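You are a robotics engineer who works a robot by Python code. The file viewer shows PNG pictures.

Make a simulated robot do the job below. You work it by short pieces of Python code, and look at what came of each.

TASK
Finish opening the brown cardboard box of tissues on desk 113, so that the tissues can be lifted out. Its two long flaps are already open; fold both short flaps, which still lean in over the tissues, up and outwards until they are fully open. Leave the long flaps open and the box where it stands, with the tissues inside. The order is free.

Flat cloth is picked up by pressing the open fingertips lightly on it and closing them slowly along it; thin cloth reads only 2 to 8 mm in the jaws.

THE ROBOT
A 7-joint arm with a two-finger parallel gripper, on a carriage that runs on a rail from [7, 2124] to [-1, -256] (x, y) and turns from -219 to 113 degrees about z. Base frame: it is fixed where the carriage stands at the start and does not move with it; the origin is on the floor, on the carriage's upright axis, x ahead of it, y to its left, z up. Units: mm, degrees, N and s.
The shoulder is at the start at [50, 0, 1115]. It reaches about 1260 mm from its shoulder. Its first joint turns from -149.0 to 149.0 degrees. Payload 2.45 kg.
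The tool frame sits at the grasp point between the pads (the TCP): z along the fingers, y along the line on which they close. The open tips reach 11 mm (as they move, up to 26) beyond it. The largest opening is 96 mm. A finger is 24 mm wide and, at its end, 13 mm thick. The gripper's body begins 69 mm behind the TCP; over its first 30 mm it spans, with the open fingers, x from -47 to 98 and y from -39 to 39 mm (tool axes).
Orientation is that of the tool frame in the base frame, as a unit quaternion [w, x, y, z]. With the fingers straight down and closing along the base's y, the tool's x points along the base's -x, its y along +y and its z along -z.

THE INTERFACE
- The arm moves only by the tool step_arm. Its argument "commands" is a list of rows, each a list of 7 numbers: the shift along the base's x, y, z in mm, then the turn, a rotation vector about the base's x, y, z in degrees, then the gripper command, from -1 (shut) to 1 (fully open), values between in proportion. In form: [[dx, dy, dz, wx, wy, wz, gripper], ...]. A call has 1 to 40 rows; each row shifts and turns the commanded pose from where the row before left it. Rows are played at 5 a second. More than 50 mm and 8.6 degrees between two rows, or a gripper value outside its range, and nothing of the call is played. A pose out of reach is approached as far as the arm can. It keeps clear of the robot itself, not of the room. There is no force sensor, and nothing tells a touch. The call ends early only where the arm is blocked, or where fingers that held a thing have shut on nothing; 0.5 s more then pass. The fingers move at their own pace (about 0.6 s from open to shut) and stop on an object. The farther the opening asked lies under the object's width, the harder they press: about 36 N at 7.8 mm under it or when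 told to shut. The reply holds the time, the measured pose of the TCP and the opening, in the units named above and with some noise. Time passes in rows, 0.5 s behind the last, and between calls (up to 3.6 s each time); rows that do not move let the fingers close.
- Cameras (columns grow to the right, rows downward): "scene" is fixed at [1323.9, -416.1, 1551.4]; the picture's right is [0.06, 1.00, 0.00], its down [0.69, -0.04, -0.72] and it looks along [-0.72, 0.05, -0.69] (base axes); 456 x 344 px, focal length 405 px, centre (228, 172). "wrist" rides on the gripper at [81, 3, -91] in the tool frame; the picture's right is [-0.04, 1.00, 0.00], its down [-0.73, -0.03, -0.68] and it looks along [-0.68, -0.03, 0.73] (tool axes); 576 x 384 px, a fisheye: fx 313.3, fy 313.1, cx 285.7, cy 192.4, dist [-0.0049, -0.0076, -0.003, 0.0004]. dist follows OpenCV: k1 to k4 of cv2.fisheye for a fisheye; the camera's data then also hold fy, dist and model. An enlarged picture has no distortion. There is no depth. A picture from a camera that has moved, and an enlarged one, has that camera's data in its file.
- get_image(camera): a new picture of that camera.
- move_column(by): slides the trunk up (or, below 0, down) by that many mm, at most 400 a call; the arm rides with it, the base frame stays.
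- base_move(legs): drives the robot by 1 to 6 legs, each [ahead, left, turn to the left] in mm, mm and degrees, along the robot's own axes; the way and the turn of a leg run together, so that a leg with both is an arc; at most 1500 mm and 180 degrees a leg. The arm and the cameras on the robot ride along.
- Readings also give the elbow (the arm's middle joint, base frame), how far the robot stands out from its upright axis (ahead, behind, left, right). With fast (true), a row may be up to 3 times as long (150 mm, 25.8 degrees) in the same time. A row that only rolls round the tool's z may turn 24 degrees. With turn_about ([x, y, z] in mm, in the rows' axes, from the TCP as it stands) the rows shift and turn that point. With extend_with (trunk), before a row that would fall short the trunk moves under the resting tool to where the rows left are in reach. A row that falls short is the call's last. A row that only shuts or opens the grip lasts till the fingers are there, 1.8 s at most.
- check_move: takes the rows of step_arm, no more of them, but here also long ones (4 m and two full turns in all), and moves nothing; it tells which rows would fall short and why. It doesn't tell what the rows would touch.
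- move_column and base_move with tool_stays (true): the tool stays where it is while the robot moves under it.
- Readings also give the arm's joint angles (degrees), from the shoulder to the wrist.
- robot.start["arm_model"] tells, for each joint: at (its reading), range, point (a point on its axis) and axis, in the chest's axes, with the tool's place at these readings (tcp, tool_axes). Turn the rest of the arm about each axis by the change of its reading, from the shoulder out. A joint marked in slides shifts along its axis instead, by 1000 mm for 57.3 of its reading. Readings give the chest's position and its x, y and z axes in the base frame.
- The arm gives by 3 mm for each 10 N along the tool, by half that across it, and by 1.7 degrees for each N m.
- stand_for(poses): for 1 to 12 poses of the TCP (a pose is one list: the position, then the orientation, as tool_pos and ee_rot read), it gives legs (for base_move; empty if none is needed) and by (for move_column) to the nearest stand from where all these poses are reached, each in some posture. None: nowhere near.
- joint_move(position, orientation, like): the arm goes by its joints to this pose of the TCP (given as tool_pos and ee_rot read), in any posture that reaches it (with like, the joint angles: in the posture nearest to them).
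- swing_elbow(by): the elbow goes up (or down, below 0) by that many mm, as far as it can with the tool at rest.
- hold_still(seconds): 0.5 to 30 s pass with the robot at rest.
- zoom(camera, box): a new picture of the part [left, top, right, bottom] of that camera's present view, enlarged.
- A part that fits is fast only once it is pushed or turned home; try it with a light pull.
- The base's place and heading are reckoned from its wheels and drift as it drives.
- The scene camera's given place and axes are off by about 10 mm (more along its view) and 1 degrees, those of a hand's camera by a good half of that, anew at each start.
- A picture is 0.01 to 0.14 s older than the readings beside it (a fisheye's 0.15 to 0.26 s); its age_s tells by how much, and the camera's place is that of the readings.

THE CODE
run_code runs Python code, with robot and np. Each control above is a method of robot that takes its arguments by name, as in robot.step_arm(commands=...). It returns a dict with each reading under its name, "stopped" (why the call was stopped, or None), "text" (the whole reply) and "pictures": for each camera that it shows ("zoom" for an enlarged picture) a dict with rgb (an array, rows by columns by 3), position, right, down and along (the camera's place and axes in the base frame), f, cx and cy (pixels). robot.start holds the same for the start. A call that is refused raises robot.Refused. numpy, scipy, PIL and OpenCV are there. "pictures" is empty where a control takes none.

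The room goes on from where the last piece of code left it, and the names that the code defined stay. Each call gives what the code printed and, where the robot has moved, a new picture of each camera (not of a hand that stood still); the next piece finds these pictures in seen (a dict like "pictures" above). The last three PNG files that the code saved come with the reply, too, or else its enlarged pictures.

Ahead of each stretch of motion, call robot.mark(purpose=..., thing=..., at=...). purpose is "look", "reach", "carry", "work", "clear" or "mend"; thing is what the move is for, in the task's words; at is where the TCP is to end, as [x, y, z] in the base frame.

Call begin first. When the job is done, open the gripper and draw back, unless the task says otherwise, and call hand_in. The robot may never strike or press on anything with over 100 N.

Request:
begin()

```text
The code runs in /workdir/runs/start0.
time_s: 0.0
tool_pos: [395.9, -648.9, 1135.9]
ee_rot: [0.0, 0.0, 1.0, 0.0]
finger_gap: 96.1
joint angles: [61.9, 107.8, 9.4, 8.6, 0.0, -107.8, -61.9]
elbow: [350.0, -566.2, 1320.3]
trunk travel left (down, up): [-620.0, 90.0]
robot x, y, heading: [1.1, 0.2, 0.0]
stands out: [447.0, 267.0, 2334.0, 719.0]
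chest position: [-0.4, -0.3, 1115.8]
chest axes: [[1.0, 0.0, 0.0], [0.0, 1.0, 0.0], [0.0, 0.0, 1.0]]
at 0 s; pictures: scene, wrist
```

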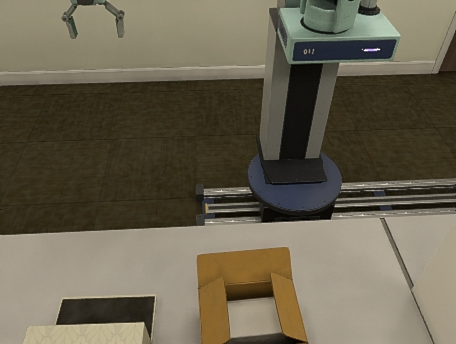

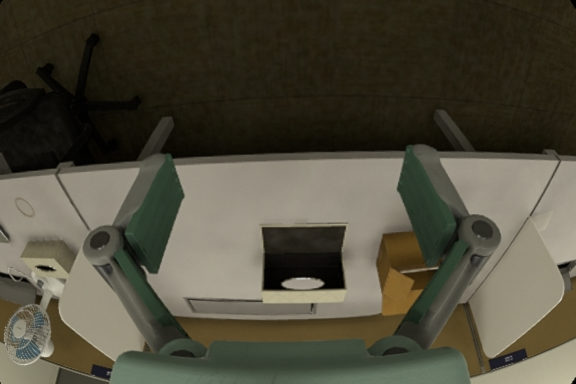

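```python
import pprint
s=robot.start
for k,v in s.items():
    if k!='pictures': print(k, v)
for k,p in s['pictures'].items():
    print(k,{a:(b if a!='rgb' else b.shape) for a,b in p.items()})
z=robot.zoom(camera='scene',box=[170,224,330,344])
print(z['text'])
z2=robot.zoom(camera='wrist',box=[350,210,530,380])
print(z2['text'])
```

```text
stopped None
text time_s: 0.0
tool_pos: [395.9, -648.9, 1135.9]
ee_rot: [0.0, 0.0, 1.0, 0.0]
finger_gap: 96.1
joint angles: [61.9, 107.8, 9.4, 8.6, 0.0, -107.8, -61.9]
elbow: [350.0, -566.2, 1320.3]
trunk travel left (down, up): [-620.0, 90.0]
robot x, y, heading: [1.1, 0.2, 0.0]
stands out: [447.0, 267.0, 2334.0, 719.0]
chest position: [-0.4, -0.3, 1115.8]
chest axes: [[1.0, 0.0, 0.0], [0.0, 1.0, 0.0], [0.0, 0.0, 1.0]]
time_s 0.0
tool_pos [395.9, -648.9, 1135.9]
ee_rot [0.0, 0.0, 1.0, 0.0]
finger_gap 96.1
joint angles [61.9, 107.8, 9.4, 8.6, 0.0, -107.8, -61.9]
elbow [350.0, -566.2, 1320.3]
trunk travel left (down, up) [-620.0, 90.0]
robot x, y, heading [1.1, 0.2, 0.0]
stands out [447.0, 267.0, 2334.0, 719.0]
chest position [-0.4, -0.3, 1115.8]
chest axes [[1.0, 0.0, 0.0], [0.0, 1.0, 0.0], [0.0, 0.0, 1.0]]
arm_model {'at': [61.89, 107.81, 9.37, 8.57, 0.0, -107.81, -61.89], 'range': [[-147.0, 147.0], [38.0, 138.0], [0.0, 17.0], [0.0, 17.0], [-164.0, 164.0], [-115.0, 115.0], [-172.0, 172.0]], 'point': [[50.0, 0.0, -130.0], [50.0, 0.0, 0.0], [275.9, -422.9, 154.0], [352.0, -565.3, 205.9], [352.0, -565.3, 205.9], [396.8, -649.3, 236.5], [396.8, -649.3, 171.5]], 'axis': [[0.0, 0.0, -1.0], [-0.882, -0.4712, 0.0], [0.4486, -0.8398, 0.3059], [0.4486, -0.8398, 0.3059], [0.4486, -0.8398, 0.3059], [-0.882, -0.4712, 0.0], [0.0, 0.0, -1.0]], 'slides': [False, False, True, True, False, False, False], 'tcp': [396.8, -649.3, 19.9], 'tool_axes': [[-1.0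, -0.0001, 0.0], [-0.0001, 1.0, 0.0], [0.0, 0.0, -1.0]]}
scene {'position': array([1323.9, -416.1, 1551.4]), 'right': array([0.0626, 0.998 , 0.    ]), 'down': array([ 0.6875, -0.0431, -0.7249]), 'along': array([-0.7235,  0.0454, -0.6888]), 'f': 405.1, 'cx': 228.0, 'cy': 172.0, 'age_s': 0.111, 'rgb': (344, 456, 3)}
wrist {'position': array([ 314.7, -645.6, 1226.7]), 'right': array([ 0.0411,  0.9992, -0.0012]), 'down': array([ 0.7351, -0.0293,  0.6773]), 'along': array([ 0.6767, -0.0288, -0.7357]), 'f': 313.3, 'cx': 285.7, 'cy': 192.4, 'fy': 313.1, 'dist': array([-0.0049, -0.0076, -0.003 ,  0.0004]), 'model': 'fisheye', 'age_s': 0.234, 'rgb': (384, 576, 3)}
2.85 times; it has an f, cx and cy of its own
1.80 times; it has an f, cx and cy of its own
at 0 s; pictures: 002_zoom.png, 003_zoom.png
```

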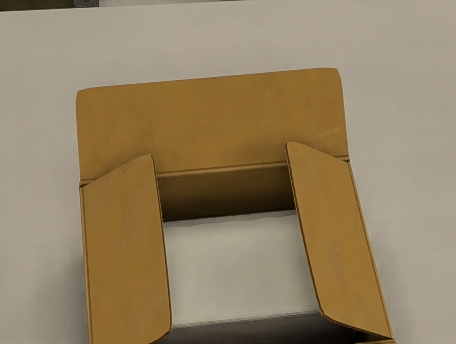

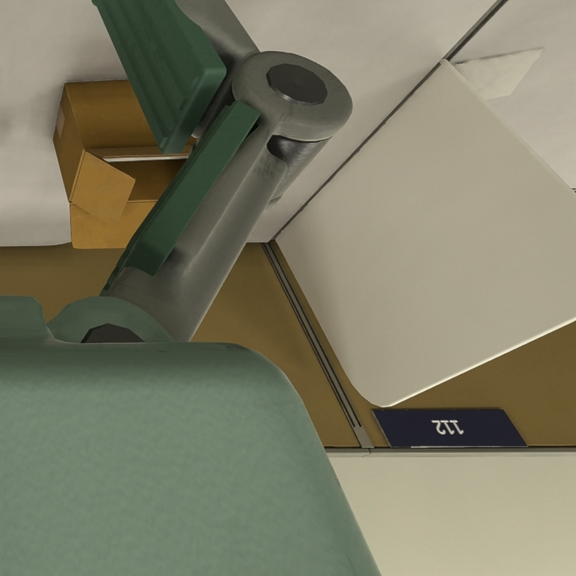

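```python
z3=robot.zoom(camera='wrist',box=[50,310,160,384])
z4=robot.zoom(camera='wrist',box=[360,220,460,320])
z5=robot.zoom(camera='wrist',box=[170,180,390,380])
for z in (z3,z4,z5):
    print({a:(b if a!='rgb' else b.shape) for a,b in z['pictures']['zoom'].items()})
```

```text
{'position': array([ 314.7, -645.6, 1226.7]), 'right': array([ 0.0411,  0.9992, -0.0012]), 'down': array([ 0.7351, -0.0293,  0.6773]), 'along': array([ 0.6767, -0.0288, -0.7357]), 'f': 802.7, 'cx': 935.9, 'cy': -261.5, 'age_s': 0.234, 'rgb': (576, 576, 3)}
{'position': array([ 314.7, -645.6, 1226.7]), 'right': array([ 0.0411,  0.9992, -0.0012]), 'down': array([ 0.7351, -0.0293,  0.6773]), 'along': array([ 0.6767, -0.0288, -0.7357]), 'f': 1350.0, 'cx': -327.7, 'cy': -104.2, 'age_s': 0.234, 'rgb': (576, 576, 3)}
{'position': array([ 314.7, -645.6, 1226.7]), 'right': array([ 0.0411,  0.9992, -0.0012]), 'down': array([ 0.7351, -0.0293,  0.6773]), 'along': array([ 0.6767, -0.0288, -0.7357]), 'f': 679.3, 'cx': 304.5, 'cy': 54.9, 'age_s': 0.234, 'rgb': (576, 576, 3)}
at 0 s; pictures: 004_zoom.png, 005_zoom.png, 006_zoom.png
```

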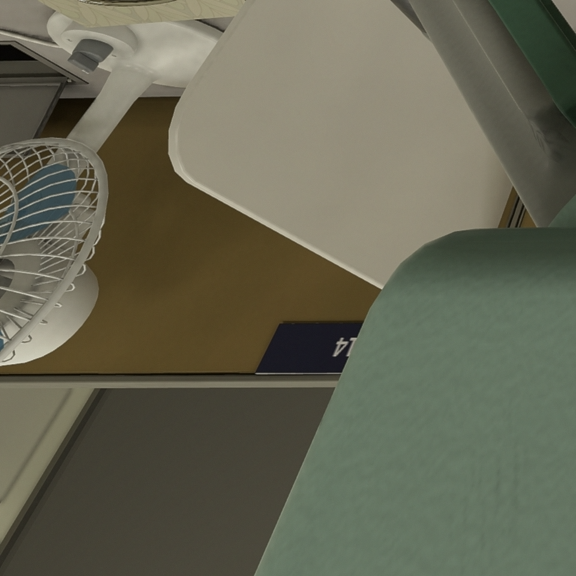

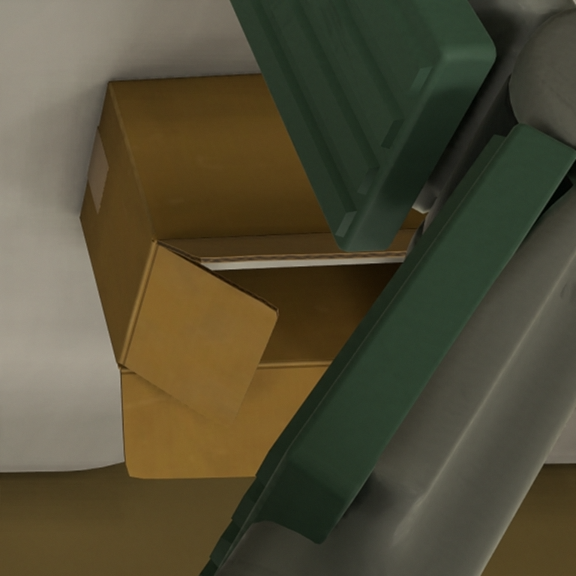

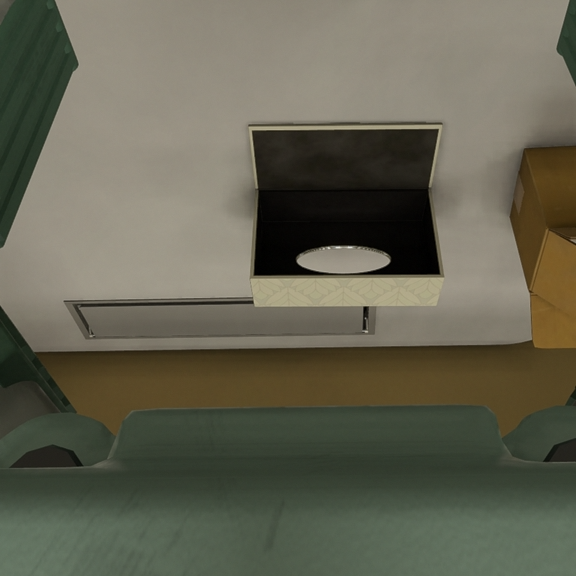

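```python
from PIL import Image, ImageDraw
import cv2
def ray(p,u,v):
    if p.get('model')=='fisheye':
        K=np.array([[p['f'],0,p['cx']],[0,p['fy'],p['cy']],[0,0,1]])
        x,y=cv2.fisheye.undistortPoints(np.array([[[u,v]]],float),K,np.array(p['dist']))[0,0]
    else:
        x=(u-p['cx'])/p['f'];y=(v-p['cy'])/p['f']
    d=np.array(p['along'])+x*np.array(p['right'])+y*np.array(p['down'])
    return np.array(p['position'],float),d/np.linalg.norm(d)
def tri(*rs):
    A=np.zeros((3,3));b=np.zeros(3)
    for o,d in rs:
        M=np.eye(3)-np.outer(d,d);A+=M;b+=M@o
    X=np.linalg.solve(A,b)
    return X,[round(float(np.linalg.norm(np.cross(X-o,d))),1) for o,d in rs]
def onz(r,z):
    o,d=r;return o+d*(z-o[2])/d[2]
def proj(p,X):
    X=np.atleast_2d(X)-p['position']
    c=np.stack([X@p['right'],X@p['down'],X@p['along']],1)
    if p.get('model')=='fisheye':
        r=np.hypot(c[:,0],c[:,1]);th=np.arctan2(r,c[:,2]);k=p['dist']
        td=th*(1+k[0]*th**2+k[1]*th**4+k[2]*th**6+k[3]*th**8)
        return np.stack([p['cx']+p['f']*td*c[:,0]/r,p['cy']+p['fy']*td*c[:,1]/r],1)
    return np.stack([p['cx']+p['f']*c[:,0]/c[:,2],p['cy']+p['f']*c[:,1]/c[:,2]],1)
np.set_printoptions(precision=1,suppress=True)
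S=z['pictures']['zoom'] if False else None
zs=robot.zoom(camera='scene',box=[170,224,330,344]);S=zs['pictures']['zoom']
W=z4['pictures']['zoom']
for n,a,b in [('hinge near',(81,186),(158,241)),('tip near',(153,154),(278,312)),('tip far',(171,328),(236,424)),('long tip',(77,90),(203,260))]:
    print(n,tri(ray(S,*a),ray(W,*b)))
za=robot.zoom(camera='scene',box=[185,265,265,344]);zb=robot.zoom(camera='scene',box=[245,265,325,344])
```

```text
hinge near (array([ 905.6, -438.4,  849. ]), [9.4, 9.4])
tip near (array([ 907.4, -390.5,  887.2]), [8.3, 8.3])
tip far (array([1023.1, -384.4,  886.4]), [10.3, 10.3])
long tip (array([ 856.4, -438.9,  890.5]), [9.2, 9.2])
at 0 s; pictures: 007_zoom.png, 008_zoom.png, 009_zoom.png
```

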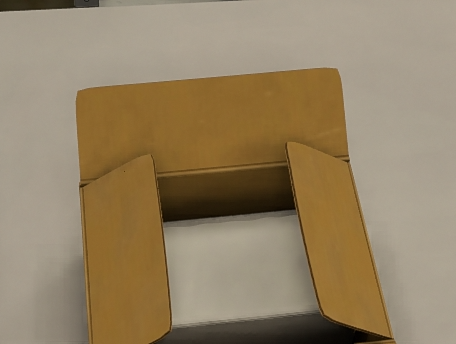

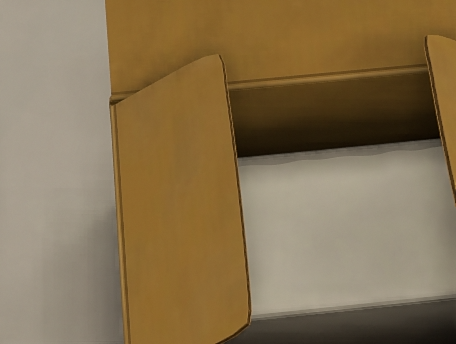

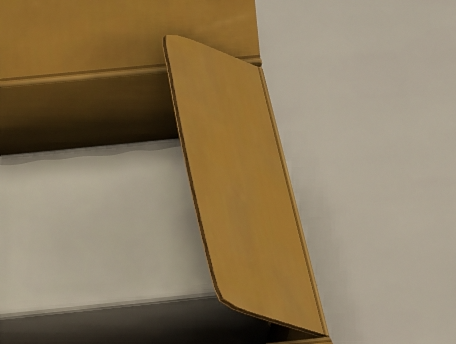

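```python
S0=robot.start['pictures']['scene'];W0=robot.start['pictures']['wrist']
for n,a,zz in [('+y hinge near',(349,160),849),('+y hinge far',(392,341),849),('+y tip near',(287,142),887),('+y tip far',(322,314),887),('-y hinge near',(81,186),849),('-y tip near',(153,154),887),('-y tip far',(171,328),887),('long +',(338,68),890)]:
    print(n,onz(ray(S,*a),zz))
for zz in (720,735,750):
    print(zz,'box bottom',onz(ray(W,109,81),zz),onz(ray(W,81,216),zz))
    print('  desk corner',onz(ray(S0,382,219),zz),onz(ray(W0,556,158),zz), 'divider foot',onz(ray(S0,412,290),zz),onz(ray(W0,529,219),zz))
print('hinges wrist',onz(ray(W,158,241),849),onz(ray(W,120,366),849))
Image.fromarray(S0['rgb']).resize((1368,1032),Image.LANCZOS).save('s0.png')
Image.fromarray(W0['rgb']).resize((1440,960),Image.LANCZOS).save('w0.png')
```

```text
+y hinge near [ 900.4 -262.4  849. ]
+y hinge far [1026.5 -258.5  849. ]
+y tip near [ 907.3 -309.3  887. ]
+y tip far [1024.2 -304.9  887. ]
-y hinge near [ 908.8 -447.3  849. ]
-y tip near [ 910.8 -398.3  887. ]
-y tip far [1027.  -394.1  887. ]
long + [ 852.6 -266.1  890. ]
720 box bottom [ 937.7 -416.8  720. ] [1075.1 -410.7  720. ]
  desk corner [657.   35.5 720. ] [684.9  60.  720. ] divider foot [866.8  33.  720. ] [924.3  90.5 720. ]
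735 box bottom [ 919.3 -423.6  735. ] [1052.6 -417.7  735. ]
  desk corner [669.1  27.3 735. ] [674.   39.1 735. ] divider foot [875.   24.9 735. ] [906.2  68.7 735. ]
750 box bottom [ 900.8 -430.4  750. ] [1030.1 -424.6  750. ]
  desk corner [681.1  19.2 750. ] [663.   18.2 750. ] divider foot [883.3  16.8 750. ] [888.2  46.9 750. ]
hinges wrist [ 904.8 -428.8  849. ] [1029.3 -424.8  849. ]
at 0 s; pictures: s0.png, w0.png
```

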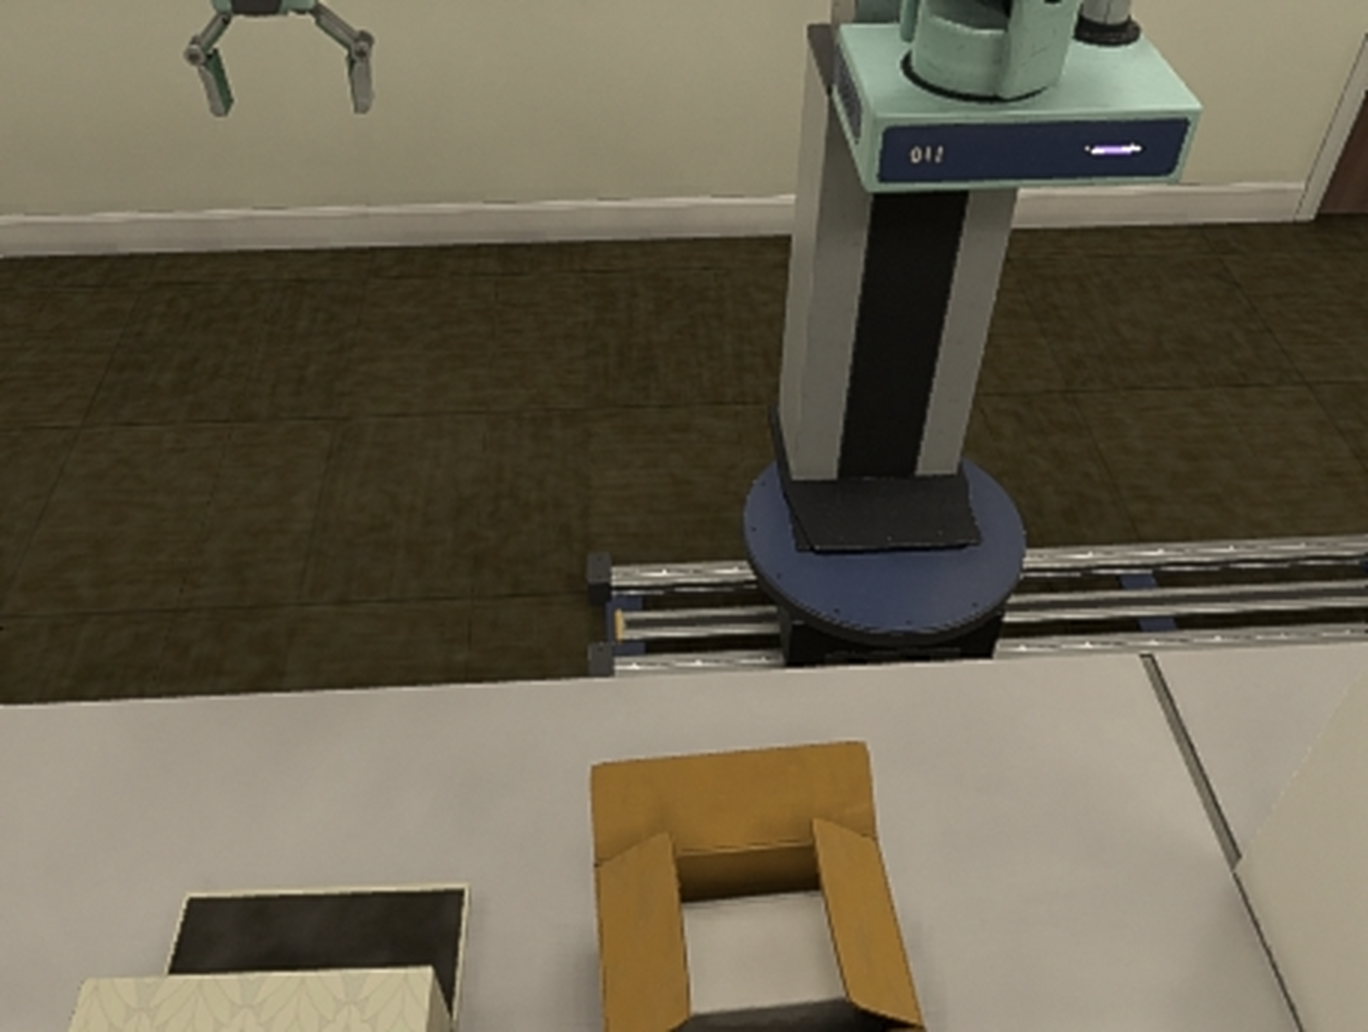

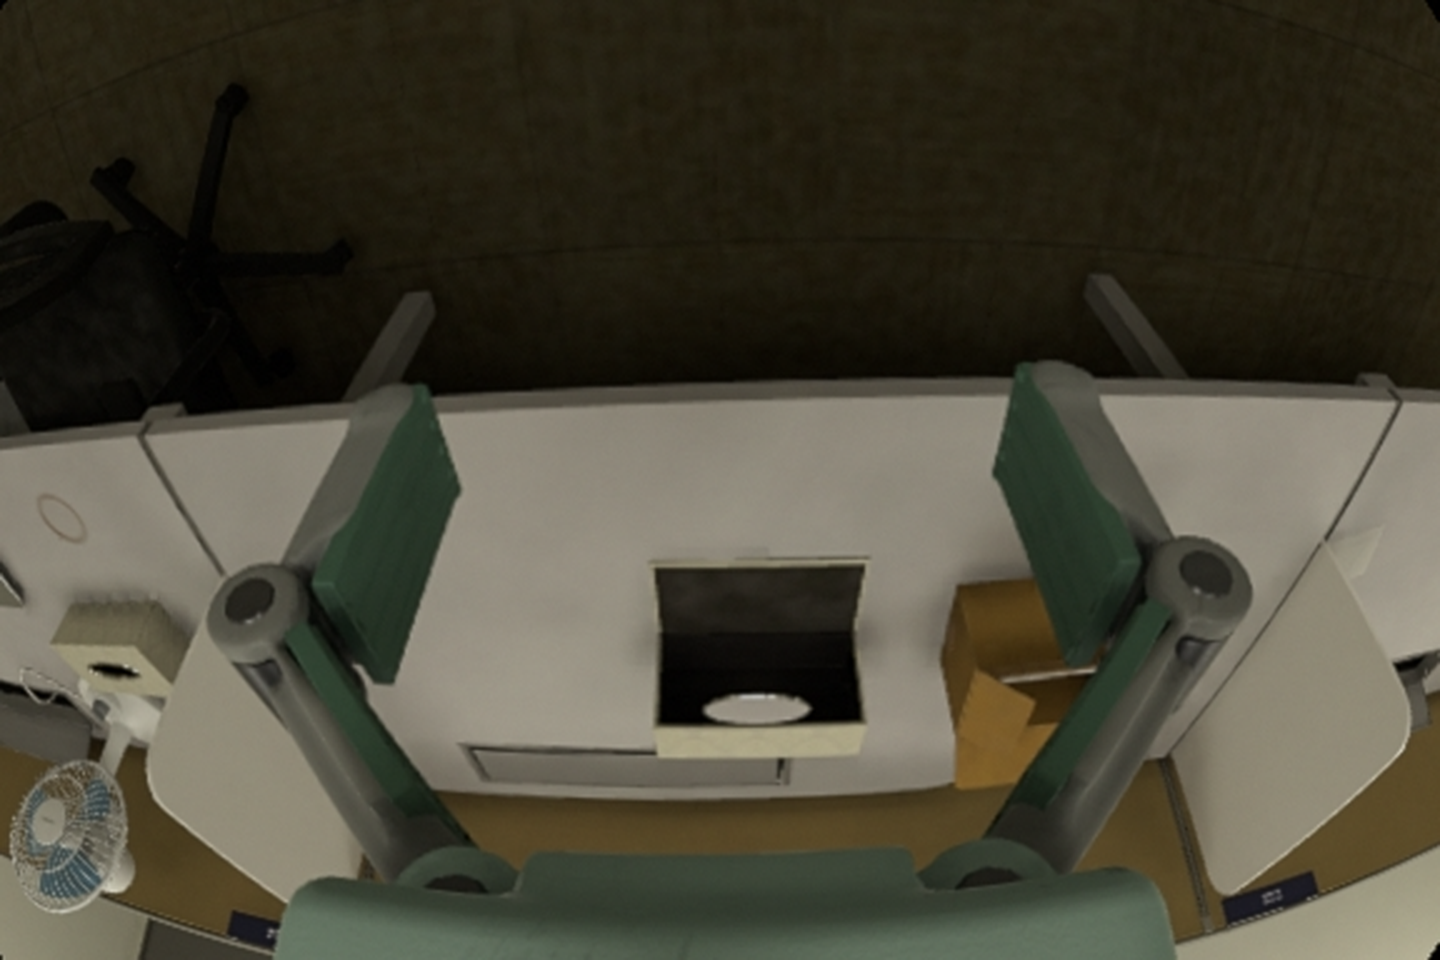

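```python
from scipy.spatial.transform import Rotation as R
cur=np.array([395.9,-648.9,1135.9]);tilt=0.0
def rows_line(p0,p1,a0,a1,n,g=-1):
    d=(np.array(p1,float)-np.array(p0,float))/n
    return [[*map(float,d),float((a1-a0)/n),0,0,g] for _ in range(n)]
tgt=np.array([880,-410,1020.])
rows=rows_line(cur,tgt,0,15,13)
print(robot.check_move(commands=rows+[[85,70,-130,10,0,0,-1],[0,130,-40,0,0,0,-1],[0,-140,100,-50,0,0,-1],[0,-140,-100,0,0,0,-1]])['text'])
robot.mark(purpose='reach',thing='short flap of the tissue box (left one)',at=tgt.tolist())
r1=robot.step_arm(commands=rows);print(r1['text'])
cur=tgt.copy();tilt=15.0
```

```text
every row is in reach
time_s: 3.2
tool_pos: [879.9, -410.9, 1019.8]
ee_rot: [-0.002, -0.001, 0.992, 0.128]
finger_gap: 0.2
joint angles: [29.3, 96.8, 14.6, 14.0, 13.0, -104.0, -27.0]
elbow: [794.8, -417.3, 1216.8]
joints allow a turn about the tool's z of: [200.0, -140.0]
trunk travel left (down, up): [-620.0, 90.0]
robot x, y, heading: [1.1, 0.2, 0.0]
stands out: [930.0, 267.0, 2334.0, 524.0]
chest position: [-0.6, -0.4, 1115.8]
chest axes: [[1.0, -0.0001, 0.0002], [0.0001, 1.0, 0.0], [-0.0002, 0.0, 1.0]]
at 3 s; pictures: scene, wrist
```

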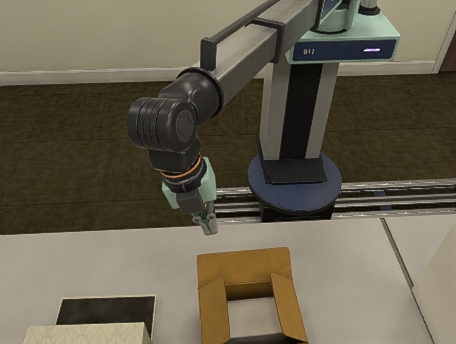

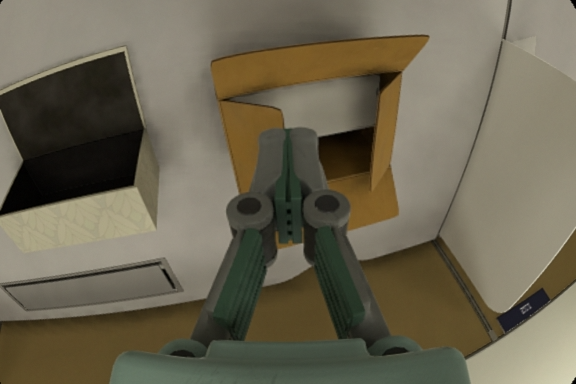

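```python
W1=seen['wrist'];S1=seen['scene']
Wa=robot.zoom(camera='wrist',box=[200,20,440,260])['pictures']['zoom']
Sa=robot.zoom(camera='scene',box=[155,175,245,243])['pictures']['zoom']
Image.fromarray(W1['rgb'][20:260,200:440]).resize((1200,1200),Image.BICUBIC).save('w1.png')
Image.fromarray(Wa['rgb']).resize((1152,1152),Image.BICUBIC).save('wa.png')
def toolR(q): return R.from_quat([q[1],q[2],q[3],q[0]]).as_matrix()
Rt=toolR(r1['ee_rot']);P=np.array(r1['tool_pos'])
im=Image.fromarray(Sa['rgb']).resize((912,688),Image.BICUBIC);d=ImageDraw.Draw(im)
for pt in ([0,0,0],[-12,0,26],[-12,13,26],[-12,-13,26],[12,0,26]):
    u,v=proj(Sa,P+Rt@np.array(pt))[0]*2;d.ellipse([u-3,v-3,u+3,v+3],fill='red')
im.save('sa.png')
for pt in ([0,0,0],[12,0,26],[12,13,26],[12,-13,26],[12,0,20],[12,0,15]):
    print(pt,proj(W1,P+Rt@np.array(pt)))
```

```text
[0, 0, 0] [[285.1 188.7]]
[12, 0, 26] [[283.9 128.6]]
[12, 13, 26] [[313.6 127.8]]
[12, -13, 26] [[254.4 129.9]]
[12, 0, 20] [[283.9 135.9]]
[12, 0, 15] [[283.9 142.5]]
at 3 s; pictures: w1.png, wa.png, sa.png
```

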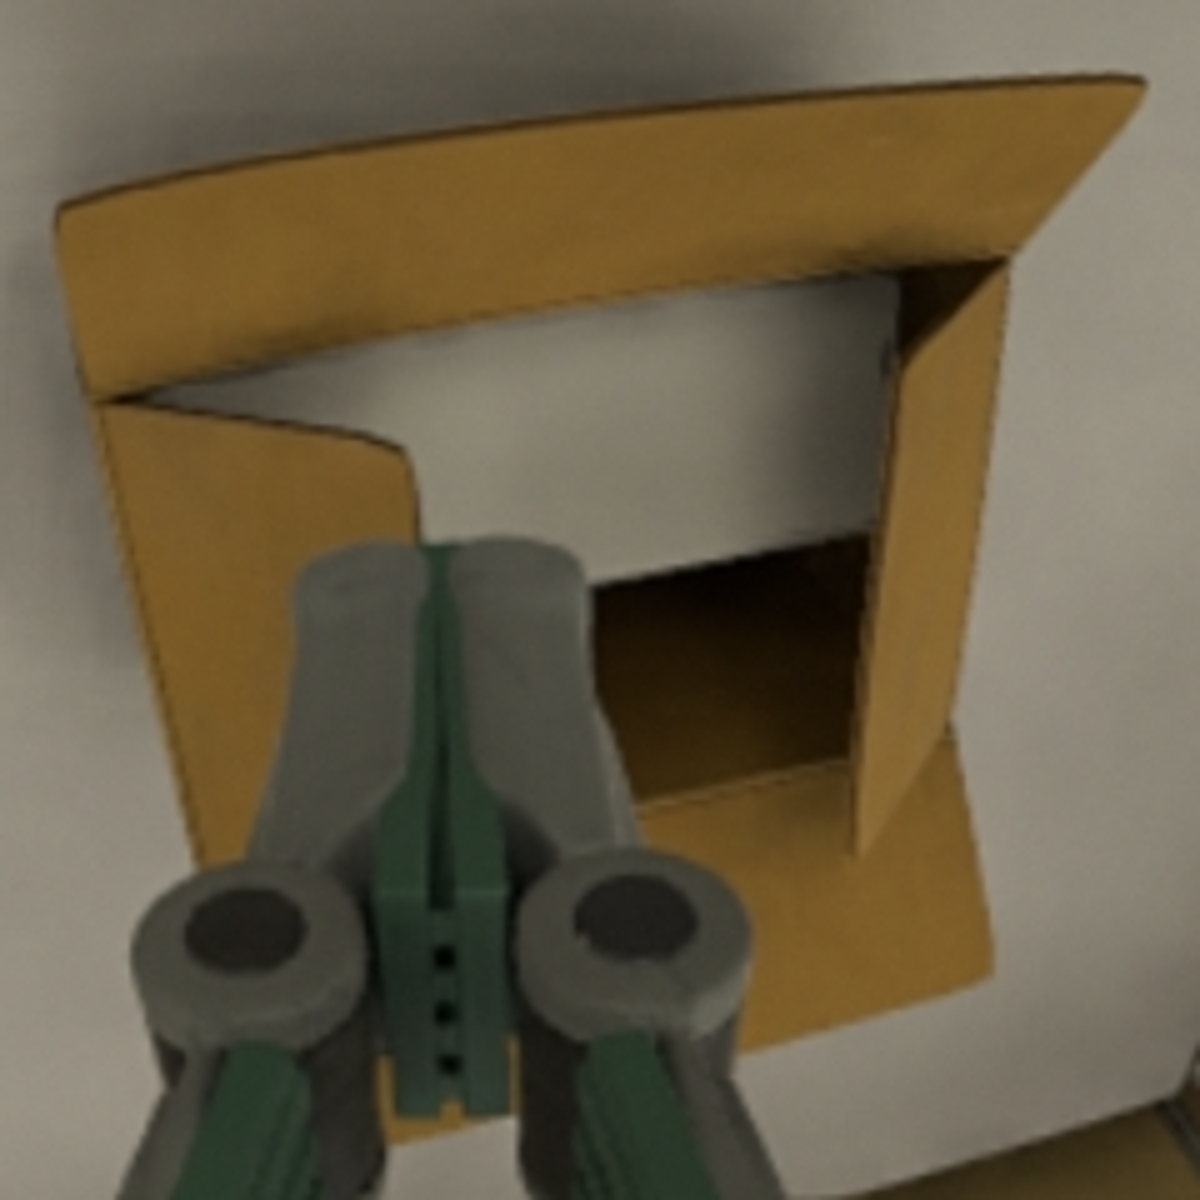

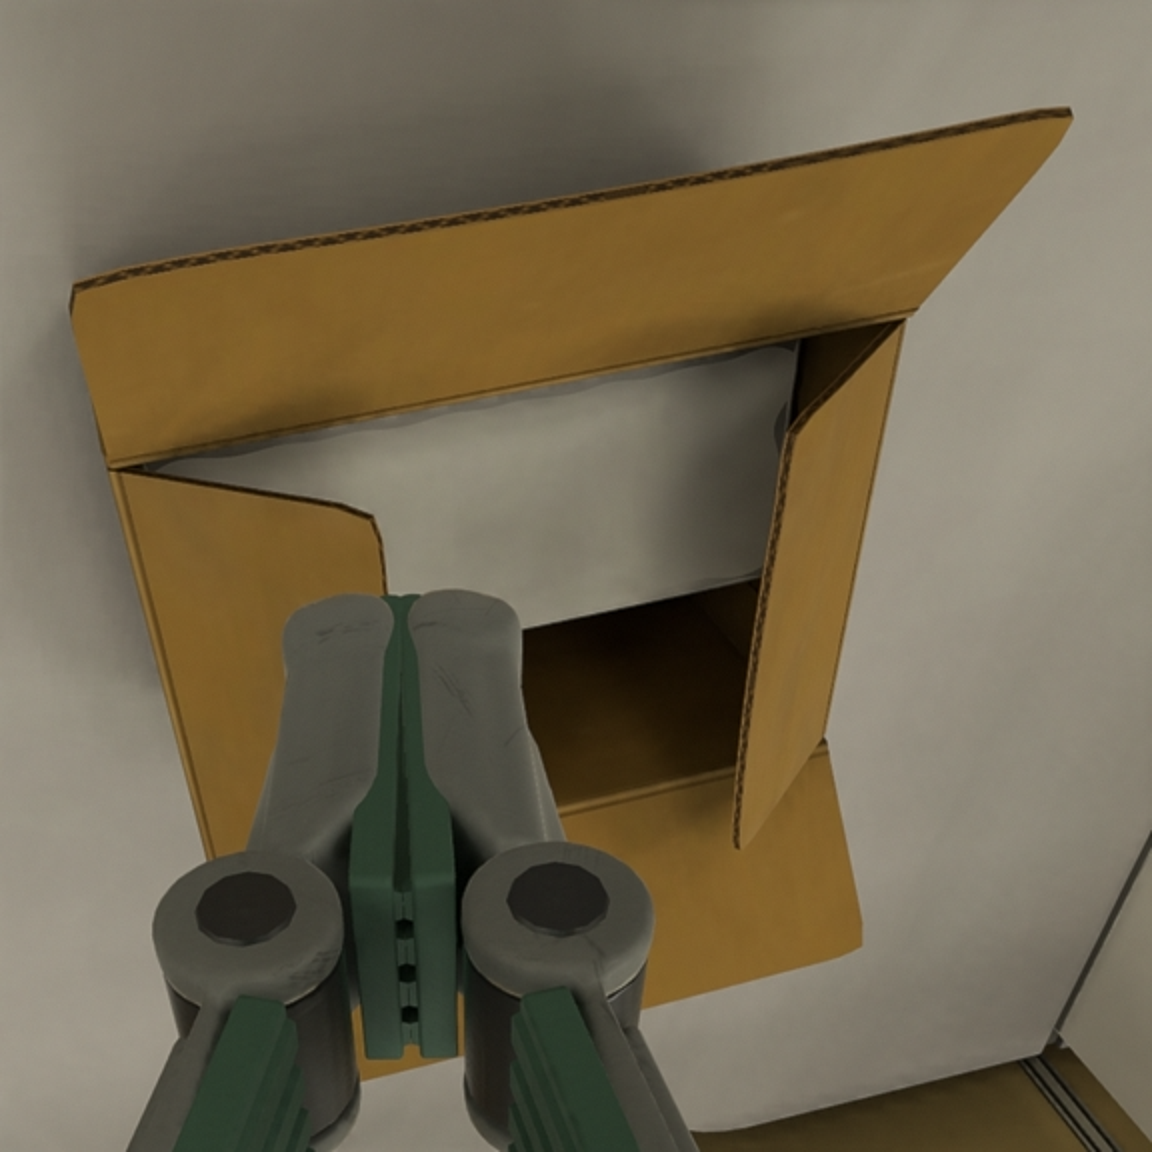

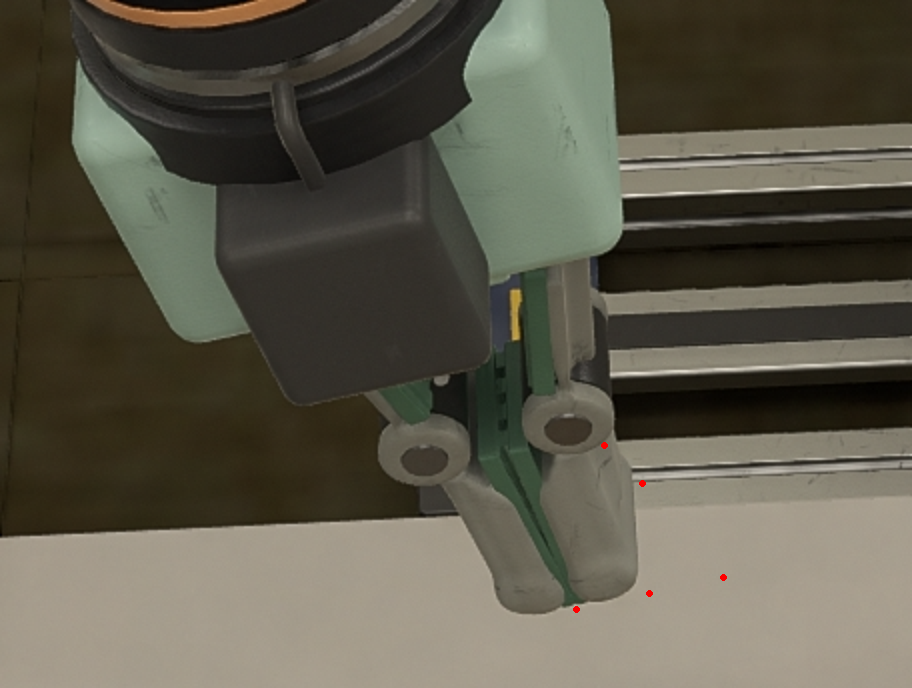

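```python
from scipy.optimize import least_squares
def corr(p,c):
    B=np.stack([p['right'],p['down'],p['along']],1)
    q=dict(p);q['position']=np.array(p['position'])+B@c[:3]
    B2=B@R.from_rotvec(np.radians(c[3:])).as_matrix()
    q['right'],q['down'],q['along']=B2.T
    return q
# box: cx,cy,ztop,yaw,halfW(x),halfL(y),H,flapL,a_plus,a_minus,a_near,a_far
def bp(b,kind,sx,sy):
    cx,cy,zt,yaw,hw,hl,H,L,ap,am,an,af=b
    if kind=='rim': v=[sx*hw,sy*hl,0]
    if kind=='bot': v=[sx*hw,sy*hl,-H]
    if kind=='stip':
        a=np.radians(ap if sy>0 else am);v=[sx*(hw-4),sy*(hl-L*np.cos(a)),L*np.sin(a)]
    if kind=='ltip':
        a=np.radians(af if sx>0 else an);v=[sx*(hw-L*np.cos(a)),sy*hl,3+L*np.sin(a)]
    return np.array([cx,cy,zt])+R.from_euler('z',yaw,degrees=True).apply(v)
obs=[('s',S,'rim',-1,-1,81,186),('s',S,'rim',-1,1,349,160),('s',S,'rim',1,1,392,341),('s',S,'stip',-1,-1,153,154),('s',S,'stip',1,-1,171,328),('s',S,'stip',-1,1,287,142),('s',S,'stip',1,1,323,315),('s',S,'ltip',-1,-1,78,90),('s',S,'ltip',-1,1,338,68),
('w',W,'rim',-1,-1,158,241),('w',W,'rim',1,-1,120,366),('w',W,'stip',-1,-1,278,312),('w',W,'stip',1,-1,236,424),('w',W,'bot',-1,-1,109,81),('w',W,'bot',1,-1,81,216),('w',W,'ltip',1,-1,128,477),('w',W,'ltip',-1,-1,203,260),
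('w',Wa,'rim',-1,-1,111/2,469/2),('w',Wa,'rim',-1,1,905/2,319/2),('w',Wa,'rim',1,1,825/2,740/2),('w',Wa,'stip',-1,-1,374/2,517/2),('w',Wa,'stip',-1,1,790/2,432/2),('w',Wa,'stip',1,1,737/2,848/2),('w',Wa,'ltip',-1,-1,75/2,287/2),('w',Wa,'ltip',-1,1,1071/2,112/2),('w',Wa,'ltip',1,1,862/2,945/2)]
tips=[('s',Sa,P+Rt@np.array([-10,0,26]),572/2,605/2),('w',Wa,P+Rt@np.array([10,0,26]),401/2,594/2)]
def res(x):
    b=x[:12];c={'s':x[12:18],'w':x[18:24]};o=[]
    for k,p,kind,sx,sy,u,v in obs:
        o+=list((proj(corr(p,c[k]),bp(b,kind,sx,sy))[0]-[u,v])/2)
    for k,p,X,u,v in tips:
        o+=list((proj(corr(p,c[k]),X)[0]-[u,v])/[2,4])
    o+=list(c['s']/[7,7,12,.7,.7,.7])+list(c['w']/[4,4,5,.4,.4,.4])
    return np.array(o)
x0=np.array([965,-340,849,-2,62,92,104,62,38,38,140,140]+[0]*12,float)
sol=least_squares(res,x0);print(sol.x[:12]);print(np.round(sol.x[12:],2).tolist());print(res(sol.x))
B0=sol.x[:12].copy();CS=sol.x[12:18];CW=sol.x[18:24]
for k in ('rim','stip'):
    for sy in (-1,1): print(k,sy,bp(B0,k,0,sy))
# holder and tissues
zd=B0[2]-B0[6]
print('holder top corner',tri(ray(corr(W1,CW),135,186),ray(corr(S0,CS),144,323),ray(corr(W0,CW),345.5,289)))
print('holder top far',tri(ray(corr(W1,CW),156,231),ray(corr(W0,CW),343.5,301.5)))
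print('holder base',onz(ray(corr(W1,CW),126,47),zd+5),onz(ray(corr(W1,CW),144,129),zd+5))
for zz in (780,790,800,810): print(zz,'tissue far edge',onz(ray(corr(Wa,CW),320,302),zz),onz(ray(corr(S,CS),245,319),zz))
```

```text
[ 971.9 -336.8  856.3    1.9   63.5   93.2  102.2   61.4   38.8   38.2
  143.2  141.6]
[3.85, -4.56, -16.71, 0.09, 0.79, -0.19, -1.76, 2.45, -6.65, -0.25, -0.18, 0.55]
[ 0.5 -0.8 -0.3  0.6  0.6 -0.  -0.1 -0.4  0.5  0.5 -0.2 -0.3 -0.3 -0.5
 -0.9  0.3  1.   0.8  0.4  0.8  1.3  0.7  1.3 -0.6 -2.1  0.8  0.4  1.1
  0.5 -1.4  0.3  0.1 -1.7 -0.8  0.9 -0.7 -0.6 -1.4 -1.6 -0.1  0.9  0.5
  0.8  0.7 -1.2  0.  -1.5  0.3  1.1  0.5 -0.  -1.1 -0.4 -0.3  0.3  0.2
  0.5 -0.7 -1.4  0.1  1.1 -0.3 -0.4  0.6 -1.3 -0.6 -0.5  1.4]
rim -1 [ 975.  -429.9  856.3]
rim 1 [ 968.8 -243.7  856.3]
stip -1 [ 973.4 -381.7  894.2]
stip 1 [ 970.4 -291.6  894.7]
holder top corner (array([ 980.3, -533.7,  863.2]), [0.3, 2.0, 1.7])
holder top far (array([1048.3, -533.8,  864. ]), [0.7, 0.7])
holder base [ 863.5 -525.5  759.1] [ 972.3 -532.6  759.1]
780 tissue far edge [1023.7 -267.8  780. ] [ 978.1 -322.9  780. ]
790 tissue far edge [1016.9 -272.8  790. ] [ 982.6 -324.   790. ]
800 tissue far edge [1010.  -277.7  800. ] [ 987.1 -325.2  800. ]
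810 tissue far edge [1003.2 -282.7  810. ] [ 991.6 -326.3  810. ]
at 3 s; pictures: none, as the robot has not moved
```

```python
L=61.5
half=[(8+5*np.cos(t),21+5*np.sin(t)) for t in np.linspace(0,np.pi/2,8)]+[(13,zz) for zz in np.linspace(21,5,9)]+[(13+(5-zz)*0.28,zz) for zz in np.linspace(5,-20,12)]+[(0,26),(4,26)]
outl=np.array(half+[(-a,b) for a,b in half])
def tcp_for(sy,th,a,rM,Hh,yaw=1.9):
    # a: tilt with the tip pointing outward (+)
    t=np.radians(th);ar=np.radians(a)
    u=np.array([-np.cos(t),np.sin(t)]);n=np.array([-np.sin(t),-np.cos(t)])
    ty=np.array([np.cos(ar),np.sin(ar)]);tz=np.array([np.sin(ar),-np.cos(ar)])
    pts=rM*u+np.outer(outl[:,0],ty)+np.outer(outl[:,1]-21,tz)
    m=pts@u<=L
    d=1.5-(pts[m]@n).min()
    T=rM*u+d*n-21*tz
    out=sy*np.array([-np.sin(np.radians(yaw)),np.cos(np.radians(yaw)),0])
    return Hh+T[0]*out+np.array([0,0,T[1]]),sy*a
def mk(wps,g=-1):
    p,a=cur.copy(),tilt;rows=[]
    for w in wps:
        q,b=w[0],w[1];gg=w[2] if len(w)>2 else g
        rows.append([*map(float,np.array(q)-p),float(b-a),0.,0.,gg]);p=np.array(q,float);a=b
    return rows
def go(wps,g=-1):
    global cur,tilt
    r=robot.step_arm(commands=mk(wps,g));cur=np.array(wps[-1][0],float);tilt=wps[-1][1]
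    print(r['stopped'],r['tool_pos'],r['ee_rot'],r['finger_gap'],'aim',cur,tilt);return r
def bez(ps,ts):
    out=[]
    for t in ts:
        q=[np.array(p,float) for p in ps]
        while len(q)>1:q=[(1-t)*q[i]+t*q[i+1] for i in range(len(q)-1)]
        out.append(q[0])
    return out
Hp=np.array([968,-244,854.5])
af=lambda th:float(np.interp(th,[38,55,200],[30,30,-8]))
rf=lambda th:float(np.interp(th,[38,70,200],[51,48,45]))
for th in (38,50,60,80,100,140,180,200): print(th,tcp_for(1,th,af(th),rf(th),Hp))
p0,_=tcp_for(1,38,30,51,Hp);pre=p0+[0,-7,-3]
ts=[.13,.27,.41,.55,.68,.8,.91,1]
wps=[(p,15+15*min(1,t/.8)) for p,t in zip(bez([cur,[950,-365,975],pre+[0,-22,18],pre],ts),ts)]
wps+=[tcp_for(1,th,af(th),rf(th),Hp) for th in np.arange(38,103,8)]
for w in wps: print(w)
print(robot.check_move(commands=mk(wps))['text'])
robot.mark(purpose='reach',thing='short flap of the tissue box (left one)',at=pre.tolist())
r2=go(wps[:8])
```

```text
38 (array([ 970.1, -306.7,  888.7]), 30.0)
50 (array([ 969.8, -299.3,  900.1]), 30.0)
60 (array([ 969.6, -291.3,  907.9]), 28.689655172413794)
80 (array([ 969. , -274.7,  918.3]), 23.448275862068964)
100 (array([ 968.4, -255.7,  923.4]), 18.206896551724135)
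140 (array([ 967.1, -218.2,  913.4]), 7.72413793103448)
180 (array([ 966.5, -197.6,  882.4]), -2.7586206896551744)
200 (array([ 966.4, -196. ,  867.6]), -8.0)
(array([ 904.8, -393.2, 1001.3]), 17.4375)
(array([ 926.4, -376.8,  979.4]), 20.0625)
(array([ 943. , -362. ,  956.9]), 22.6875)
(array([ 955.2, -348.6,  935.1]), 25.3125)
(array([ 962.9, -337.3,  916.7]), 27.75)
(array([ 967.4, -327.8,  902.2]), 30)
(array([ 969.6, -319.8,  891.8]), 30)
(array([ 970.1, -313.7,  885.7]), 30)
(array([ 970.1, -306.7,  888.7]), 30.0)
(array([ 969.9, -302. ,  896.7]), 30.0)
(array([ 969.7, -296.3,  903.5]), 30.0)
(array([ 969.5, -289.6,  909.2]), 28.16551724137931)
(array([ 969.3, -283.2,  913.5]), 26.06896551724138)
(array([ 969.1, -276.5,  917.5]), 23.97241379310345)
(array([ 968.8, -269.2,  920.5]), 21.875862068965517)
(array([ 968.6, -261.6,  922.6]), 19.779310344827586)
(array([ 968.3, -253.7,  923.5]), 17.682758620689654)
every row is in reach
None [971.1, -313.9, 883.6] [-0.001, -0.001, 0.966, 0.258] 0.2 aim [ 970.1 -313.7  885.7] 30
at 5 s; pictures: scene, wrist
```

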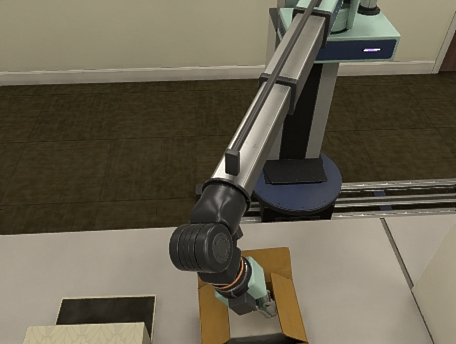

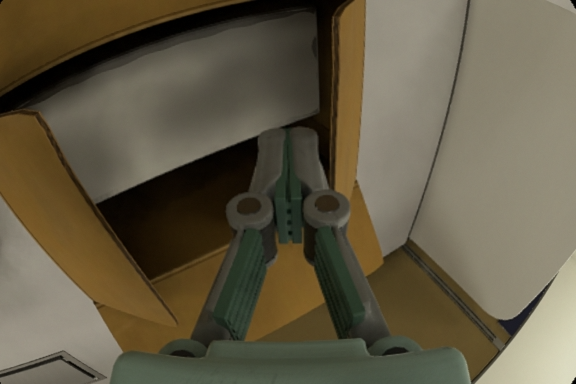

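```python
W2=seen['wrist']
def overlay(p,c,b,name,k=2.5):
    q=corr(p,c);im=Image.fromarray(p['rgb']);im=im.resize((int(im.width*k),int(im.height*k)),Image.BICUBIC);d=ImageDraw.Draw(im)
    for kind in ('rim','stip','ltip','bot'):
        for sx in (-1,1):
            for sy in (-1,1):
                u,v=proj(q,bp(b,kind,sx,sy))[0]*k;d.ellipse([u-3,v-3,u+3,v+3],fill={'rim':'red','stip':'cyan','ltip':'yellow','bot':'blue'}[kind])
    for sy in (-1,1):
        for sx in np.linspace(-1,1,9):
            u,v=proj(q,bp(b,'stip',sx,sy))[0]*k;d.ellipse([u-1.5,v-1.5,u+1.5,v+1.5],fill='cyan')
    im.save(name)
overlay(W2,CW,B0,'o.png')
```

```text
at 5 s; pictures: o.png
```

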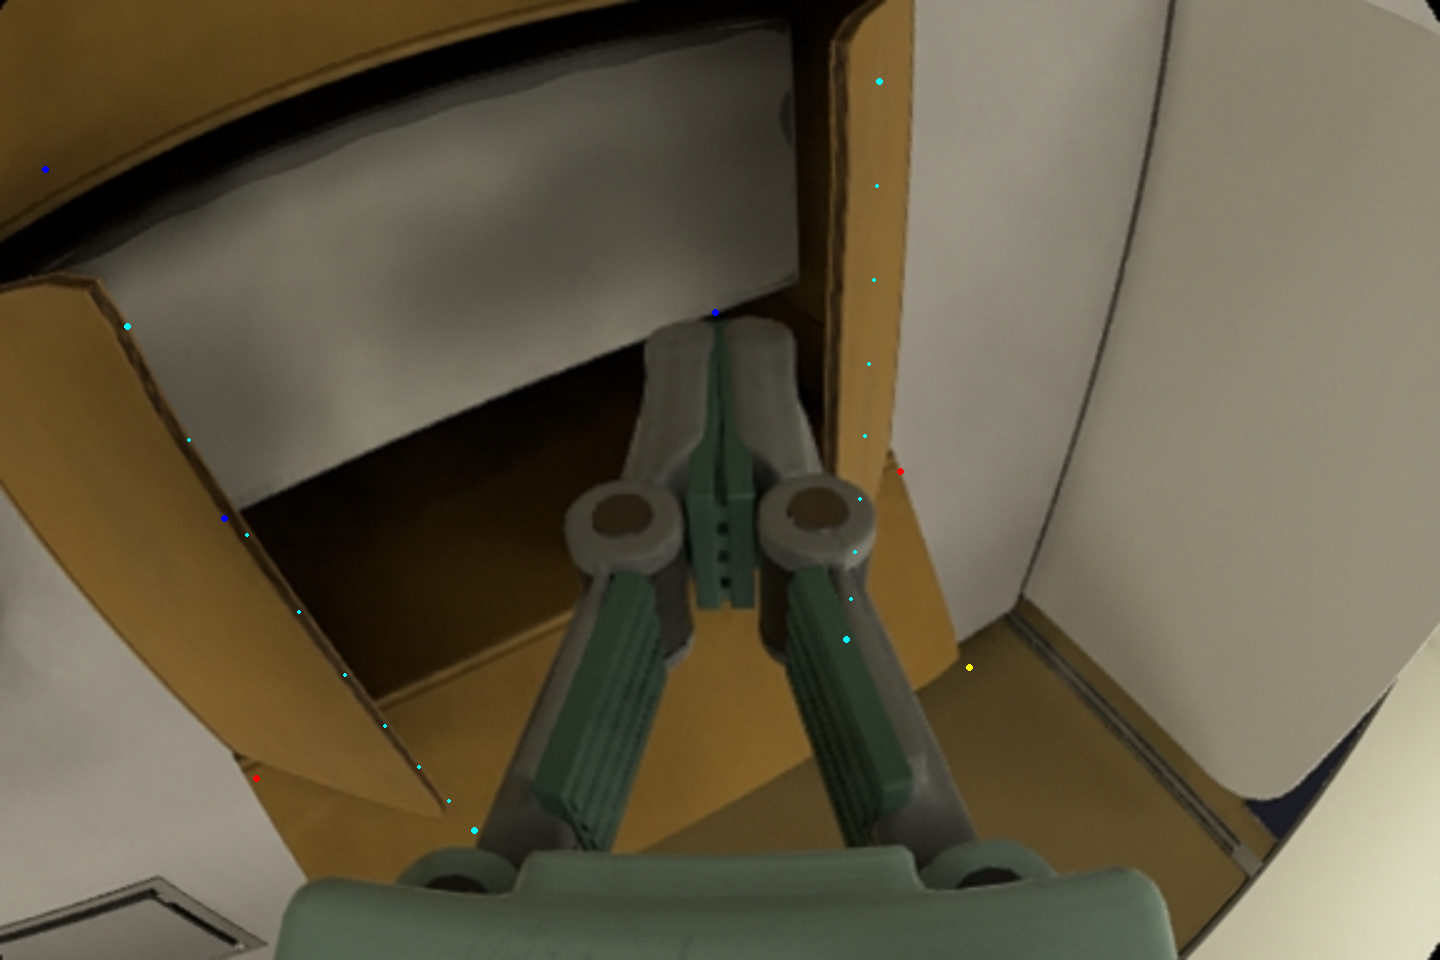

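```python
k=2.5
obs+=[('w',W2,'stip',-1,-1,93/k,281/k),('w',W2,'stip',1,-1,446/k,815/k),('w',W2,'rim',1,-1,236/k,757/k),('w',W2,'rim',1,1,890/k,452/k),('w',W2,'stip',-1,1,840/k,40/k),('w',W2,'ltip',1,1,958/k,660/k)]
sol=least_squares(res,sol.x);print(sol.x[:12]);print(np.round(sol.x[12:],2).tolist());print(res(sol.x))
B0=sol.x[:12].copy();CS=sol.x[12:18];CW=sol.x[18:24]
for kk in ('rim','stip'):
    for sy in (-1,1): print(kk,sy,bp(B0,kk,0,sy))
```

```text
[ 971.3 -336.6  849.2    1.9   63.5   93.7  103.5   61.1   38.2   38.
  141.6  141.7]
[3.34, -7.62, -15.32, -0.35, 0.84, -0.07, -1.11, 1.41, -2.58, -0.01, -0.37, 0.18]
[ 0.6 -0.7 -0.3  0.5  0.4 -0.7 -0.3  0.1  0.4  0.6 -0.1  0.2 -0.3 -0.4
 -0.9  1.1  1.3  1.3  0.8  1.3  1.4  1.7  1.4 -0.1 -2.3  1.8  1.   0.8
  0.8 -1.3  0.   1.  -1.3  1.3 -0.4 -4.  -1.  -3.1 -2.  -1.4 -1.2 -2.9
 -0.4 -2.1 -2.3 -2.2 -2.6 -1.4  0.8  0.6 -0.8 -2.6  2.7  3.1  1.  -0.2
  0.9  1.1  0.1  2.1  2.2  4.2  0.3 -0.1 -0.4 -2.   0.3  1.1  0.5 -1.1
 -1.3 -0.5  1.2 -0.1 -0.3  0.4 -0.5 -0.  -0.9  0.4]
rim -1 [ 974.4 -430.2  849.2]
rim 1 [ 968.3 -242.9  849.2]
stip -1 [ 972.8 -382.1  886.8]
stip 1 [ 969.8 -290.9  887. ]
at 5 s; pictures: none, as the robot has not moved
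```

```python
Hp=np.array([968,-244,850.5])
wps=[tcp_for(1,th,af(th),rf(th),Hp) for th in np.arange(42,107,8)]
robot.mark(purpose='work',thing='short flap of the tissue box (left one)',at=wps[-1][0].tolist())
r3=go(wps)
overlay(r3['pictures']['wrist'] if r3['pictures'] else robot.get_image(camera='wrist')['pictures']['wrist'],CW,B0,'o.png',2)
```

```text
None [968.2, -250.0, 917.2] [0.001, -0.001, 0.99, 0.143] 0.2 aim [ 968.2 -249.7  919.6] 16.63448275862069
at 8 s; pictures: scene, wrist, o.png
```

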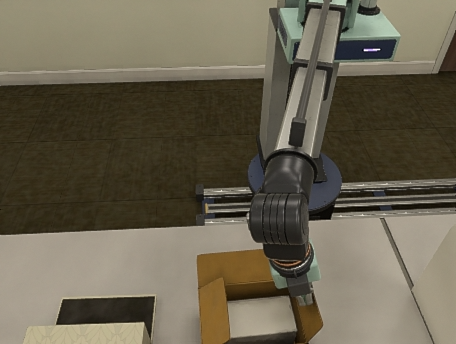

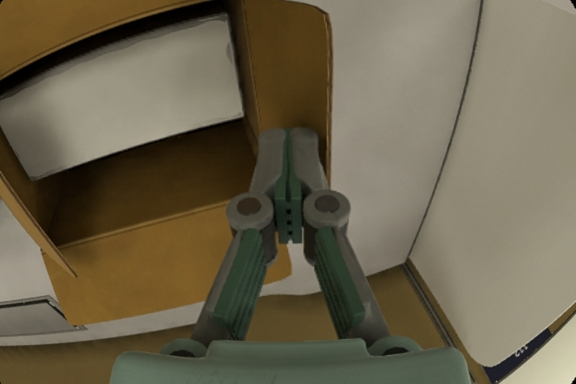

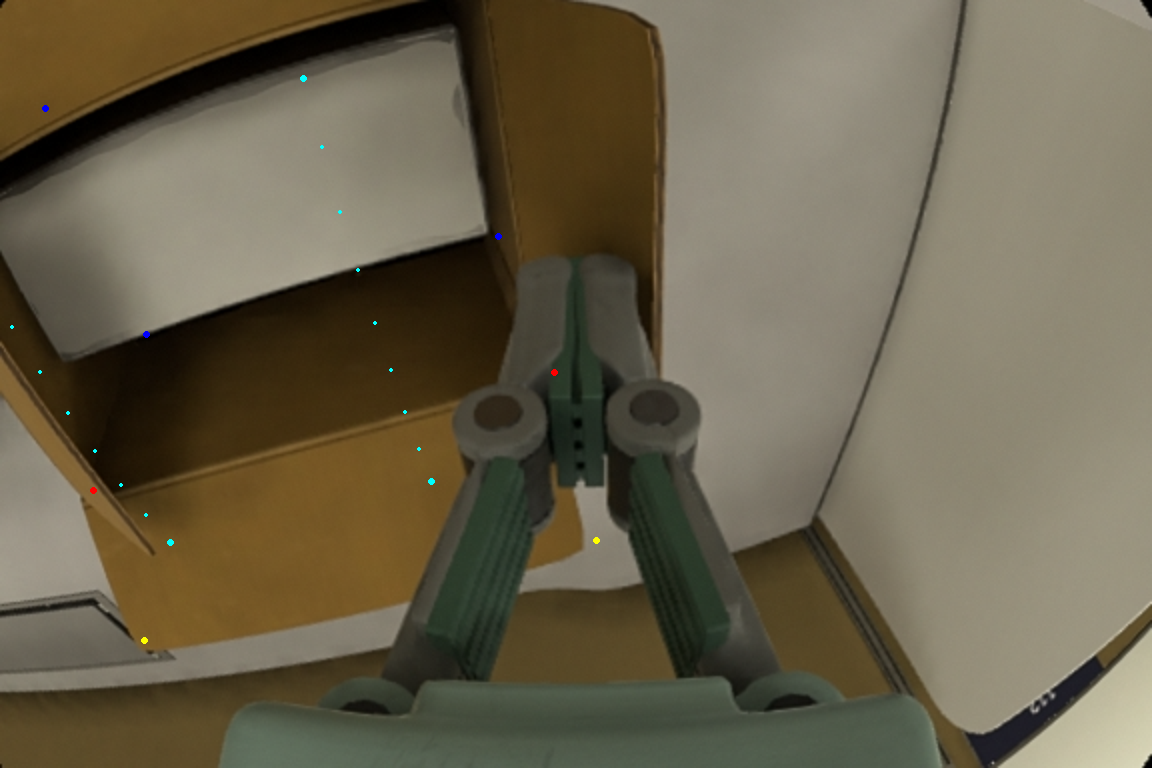

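```python
W3=seen['wrist']
Hp=np.array([968,-245,852.])
wps=[tcp_for(1,th,af(th),rf(th),Hp) for th in np.arange(115,188,9)]
robot.mark(purpose='work',thing='short flap of the tissue box (left one)',at=wps[-1][0].tolist())
r4=go(wps)
Sz=robot.zoom(camera='scene',box=[190,224,350,344])['pictures']['zoom']
```

```text
None [967.6, -197.4, 874.1] [0.002, 0.001, 0.999, -0.04] 0.2 aim [ 966.4 -197.5  874.2] -4.593103448275862
at 10 s; pictures: scene, wrist, 022_zoom.png
```

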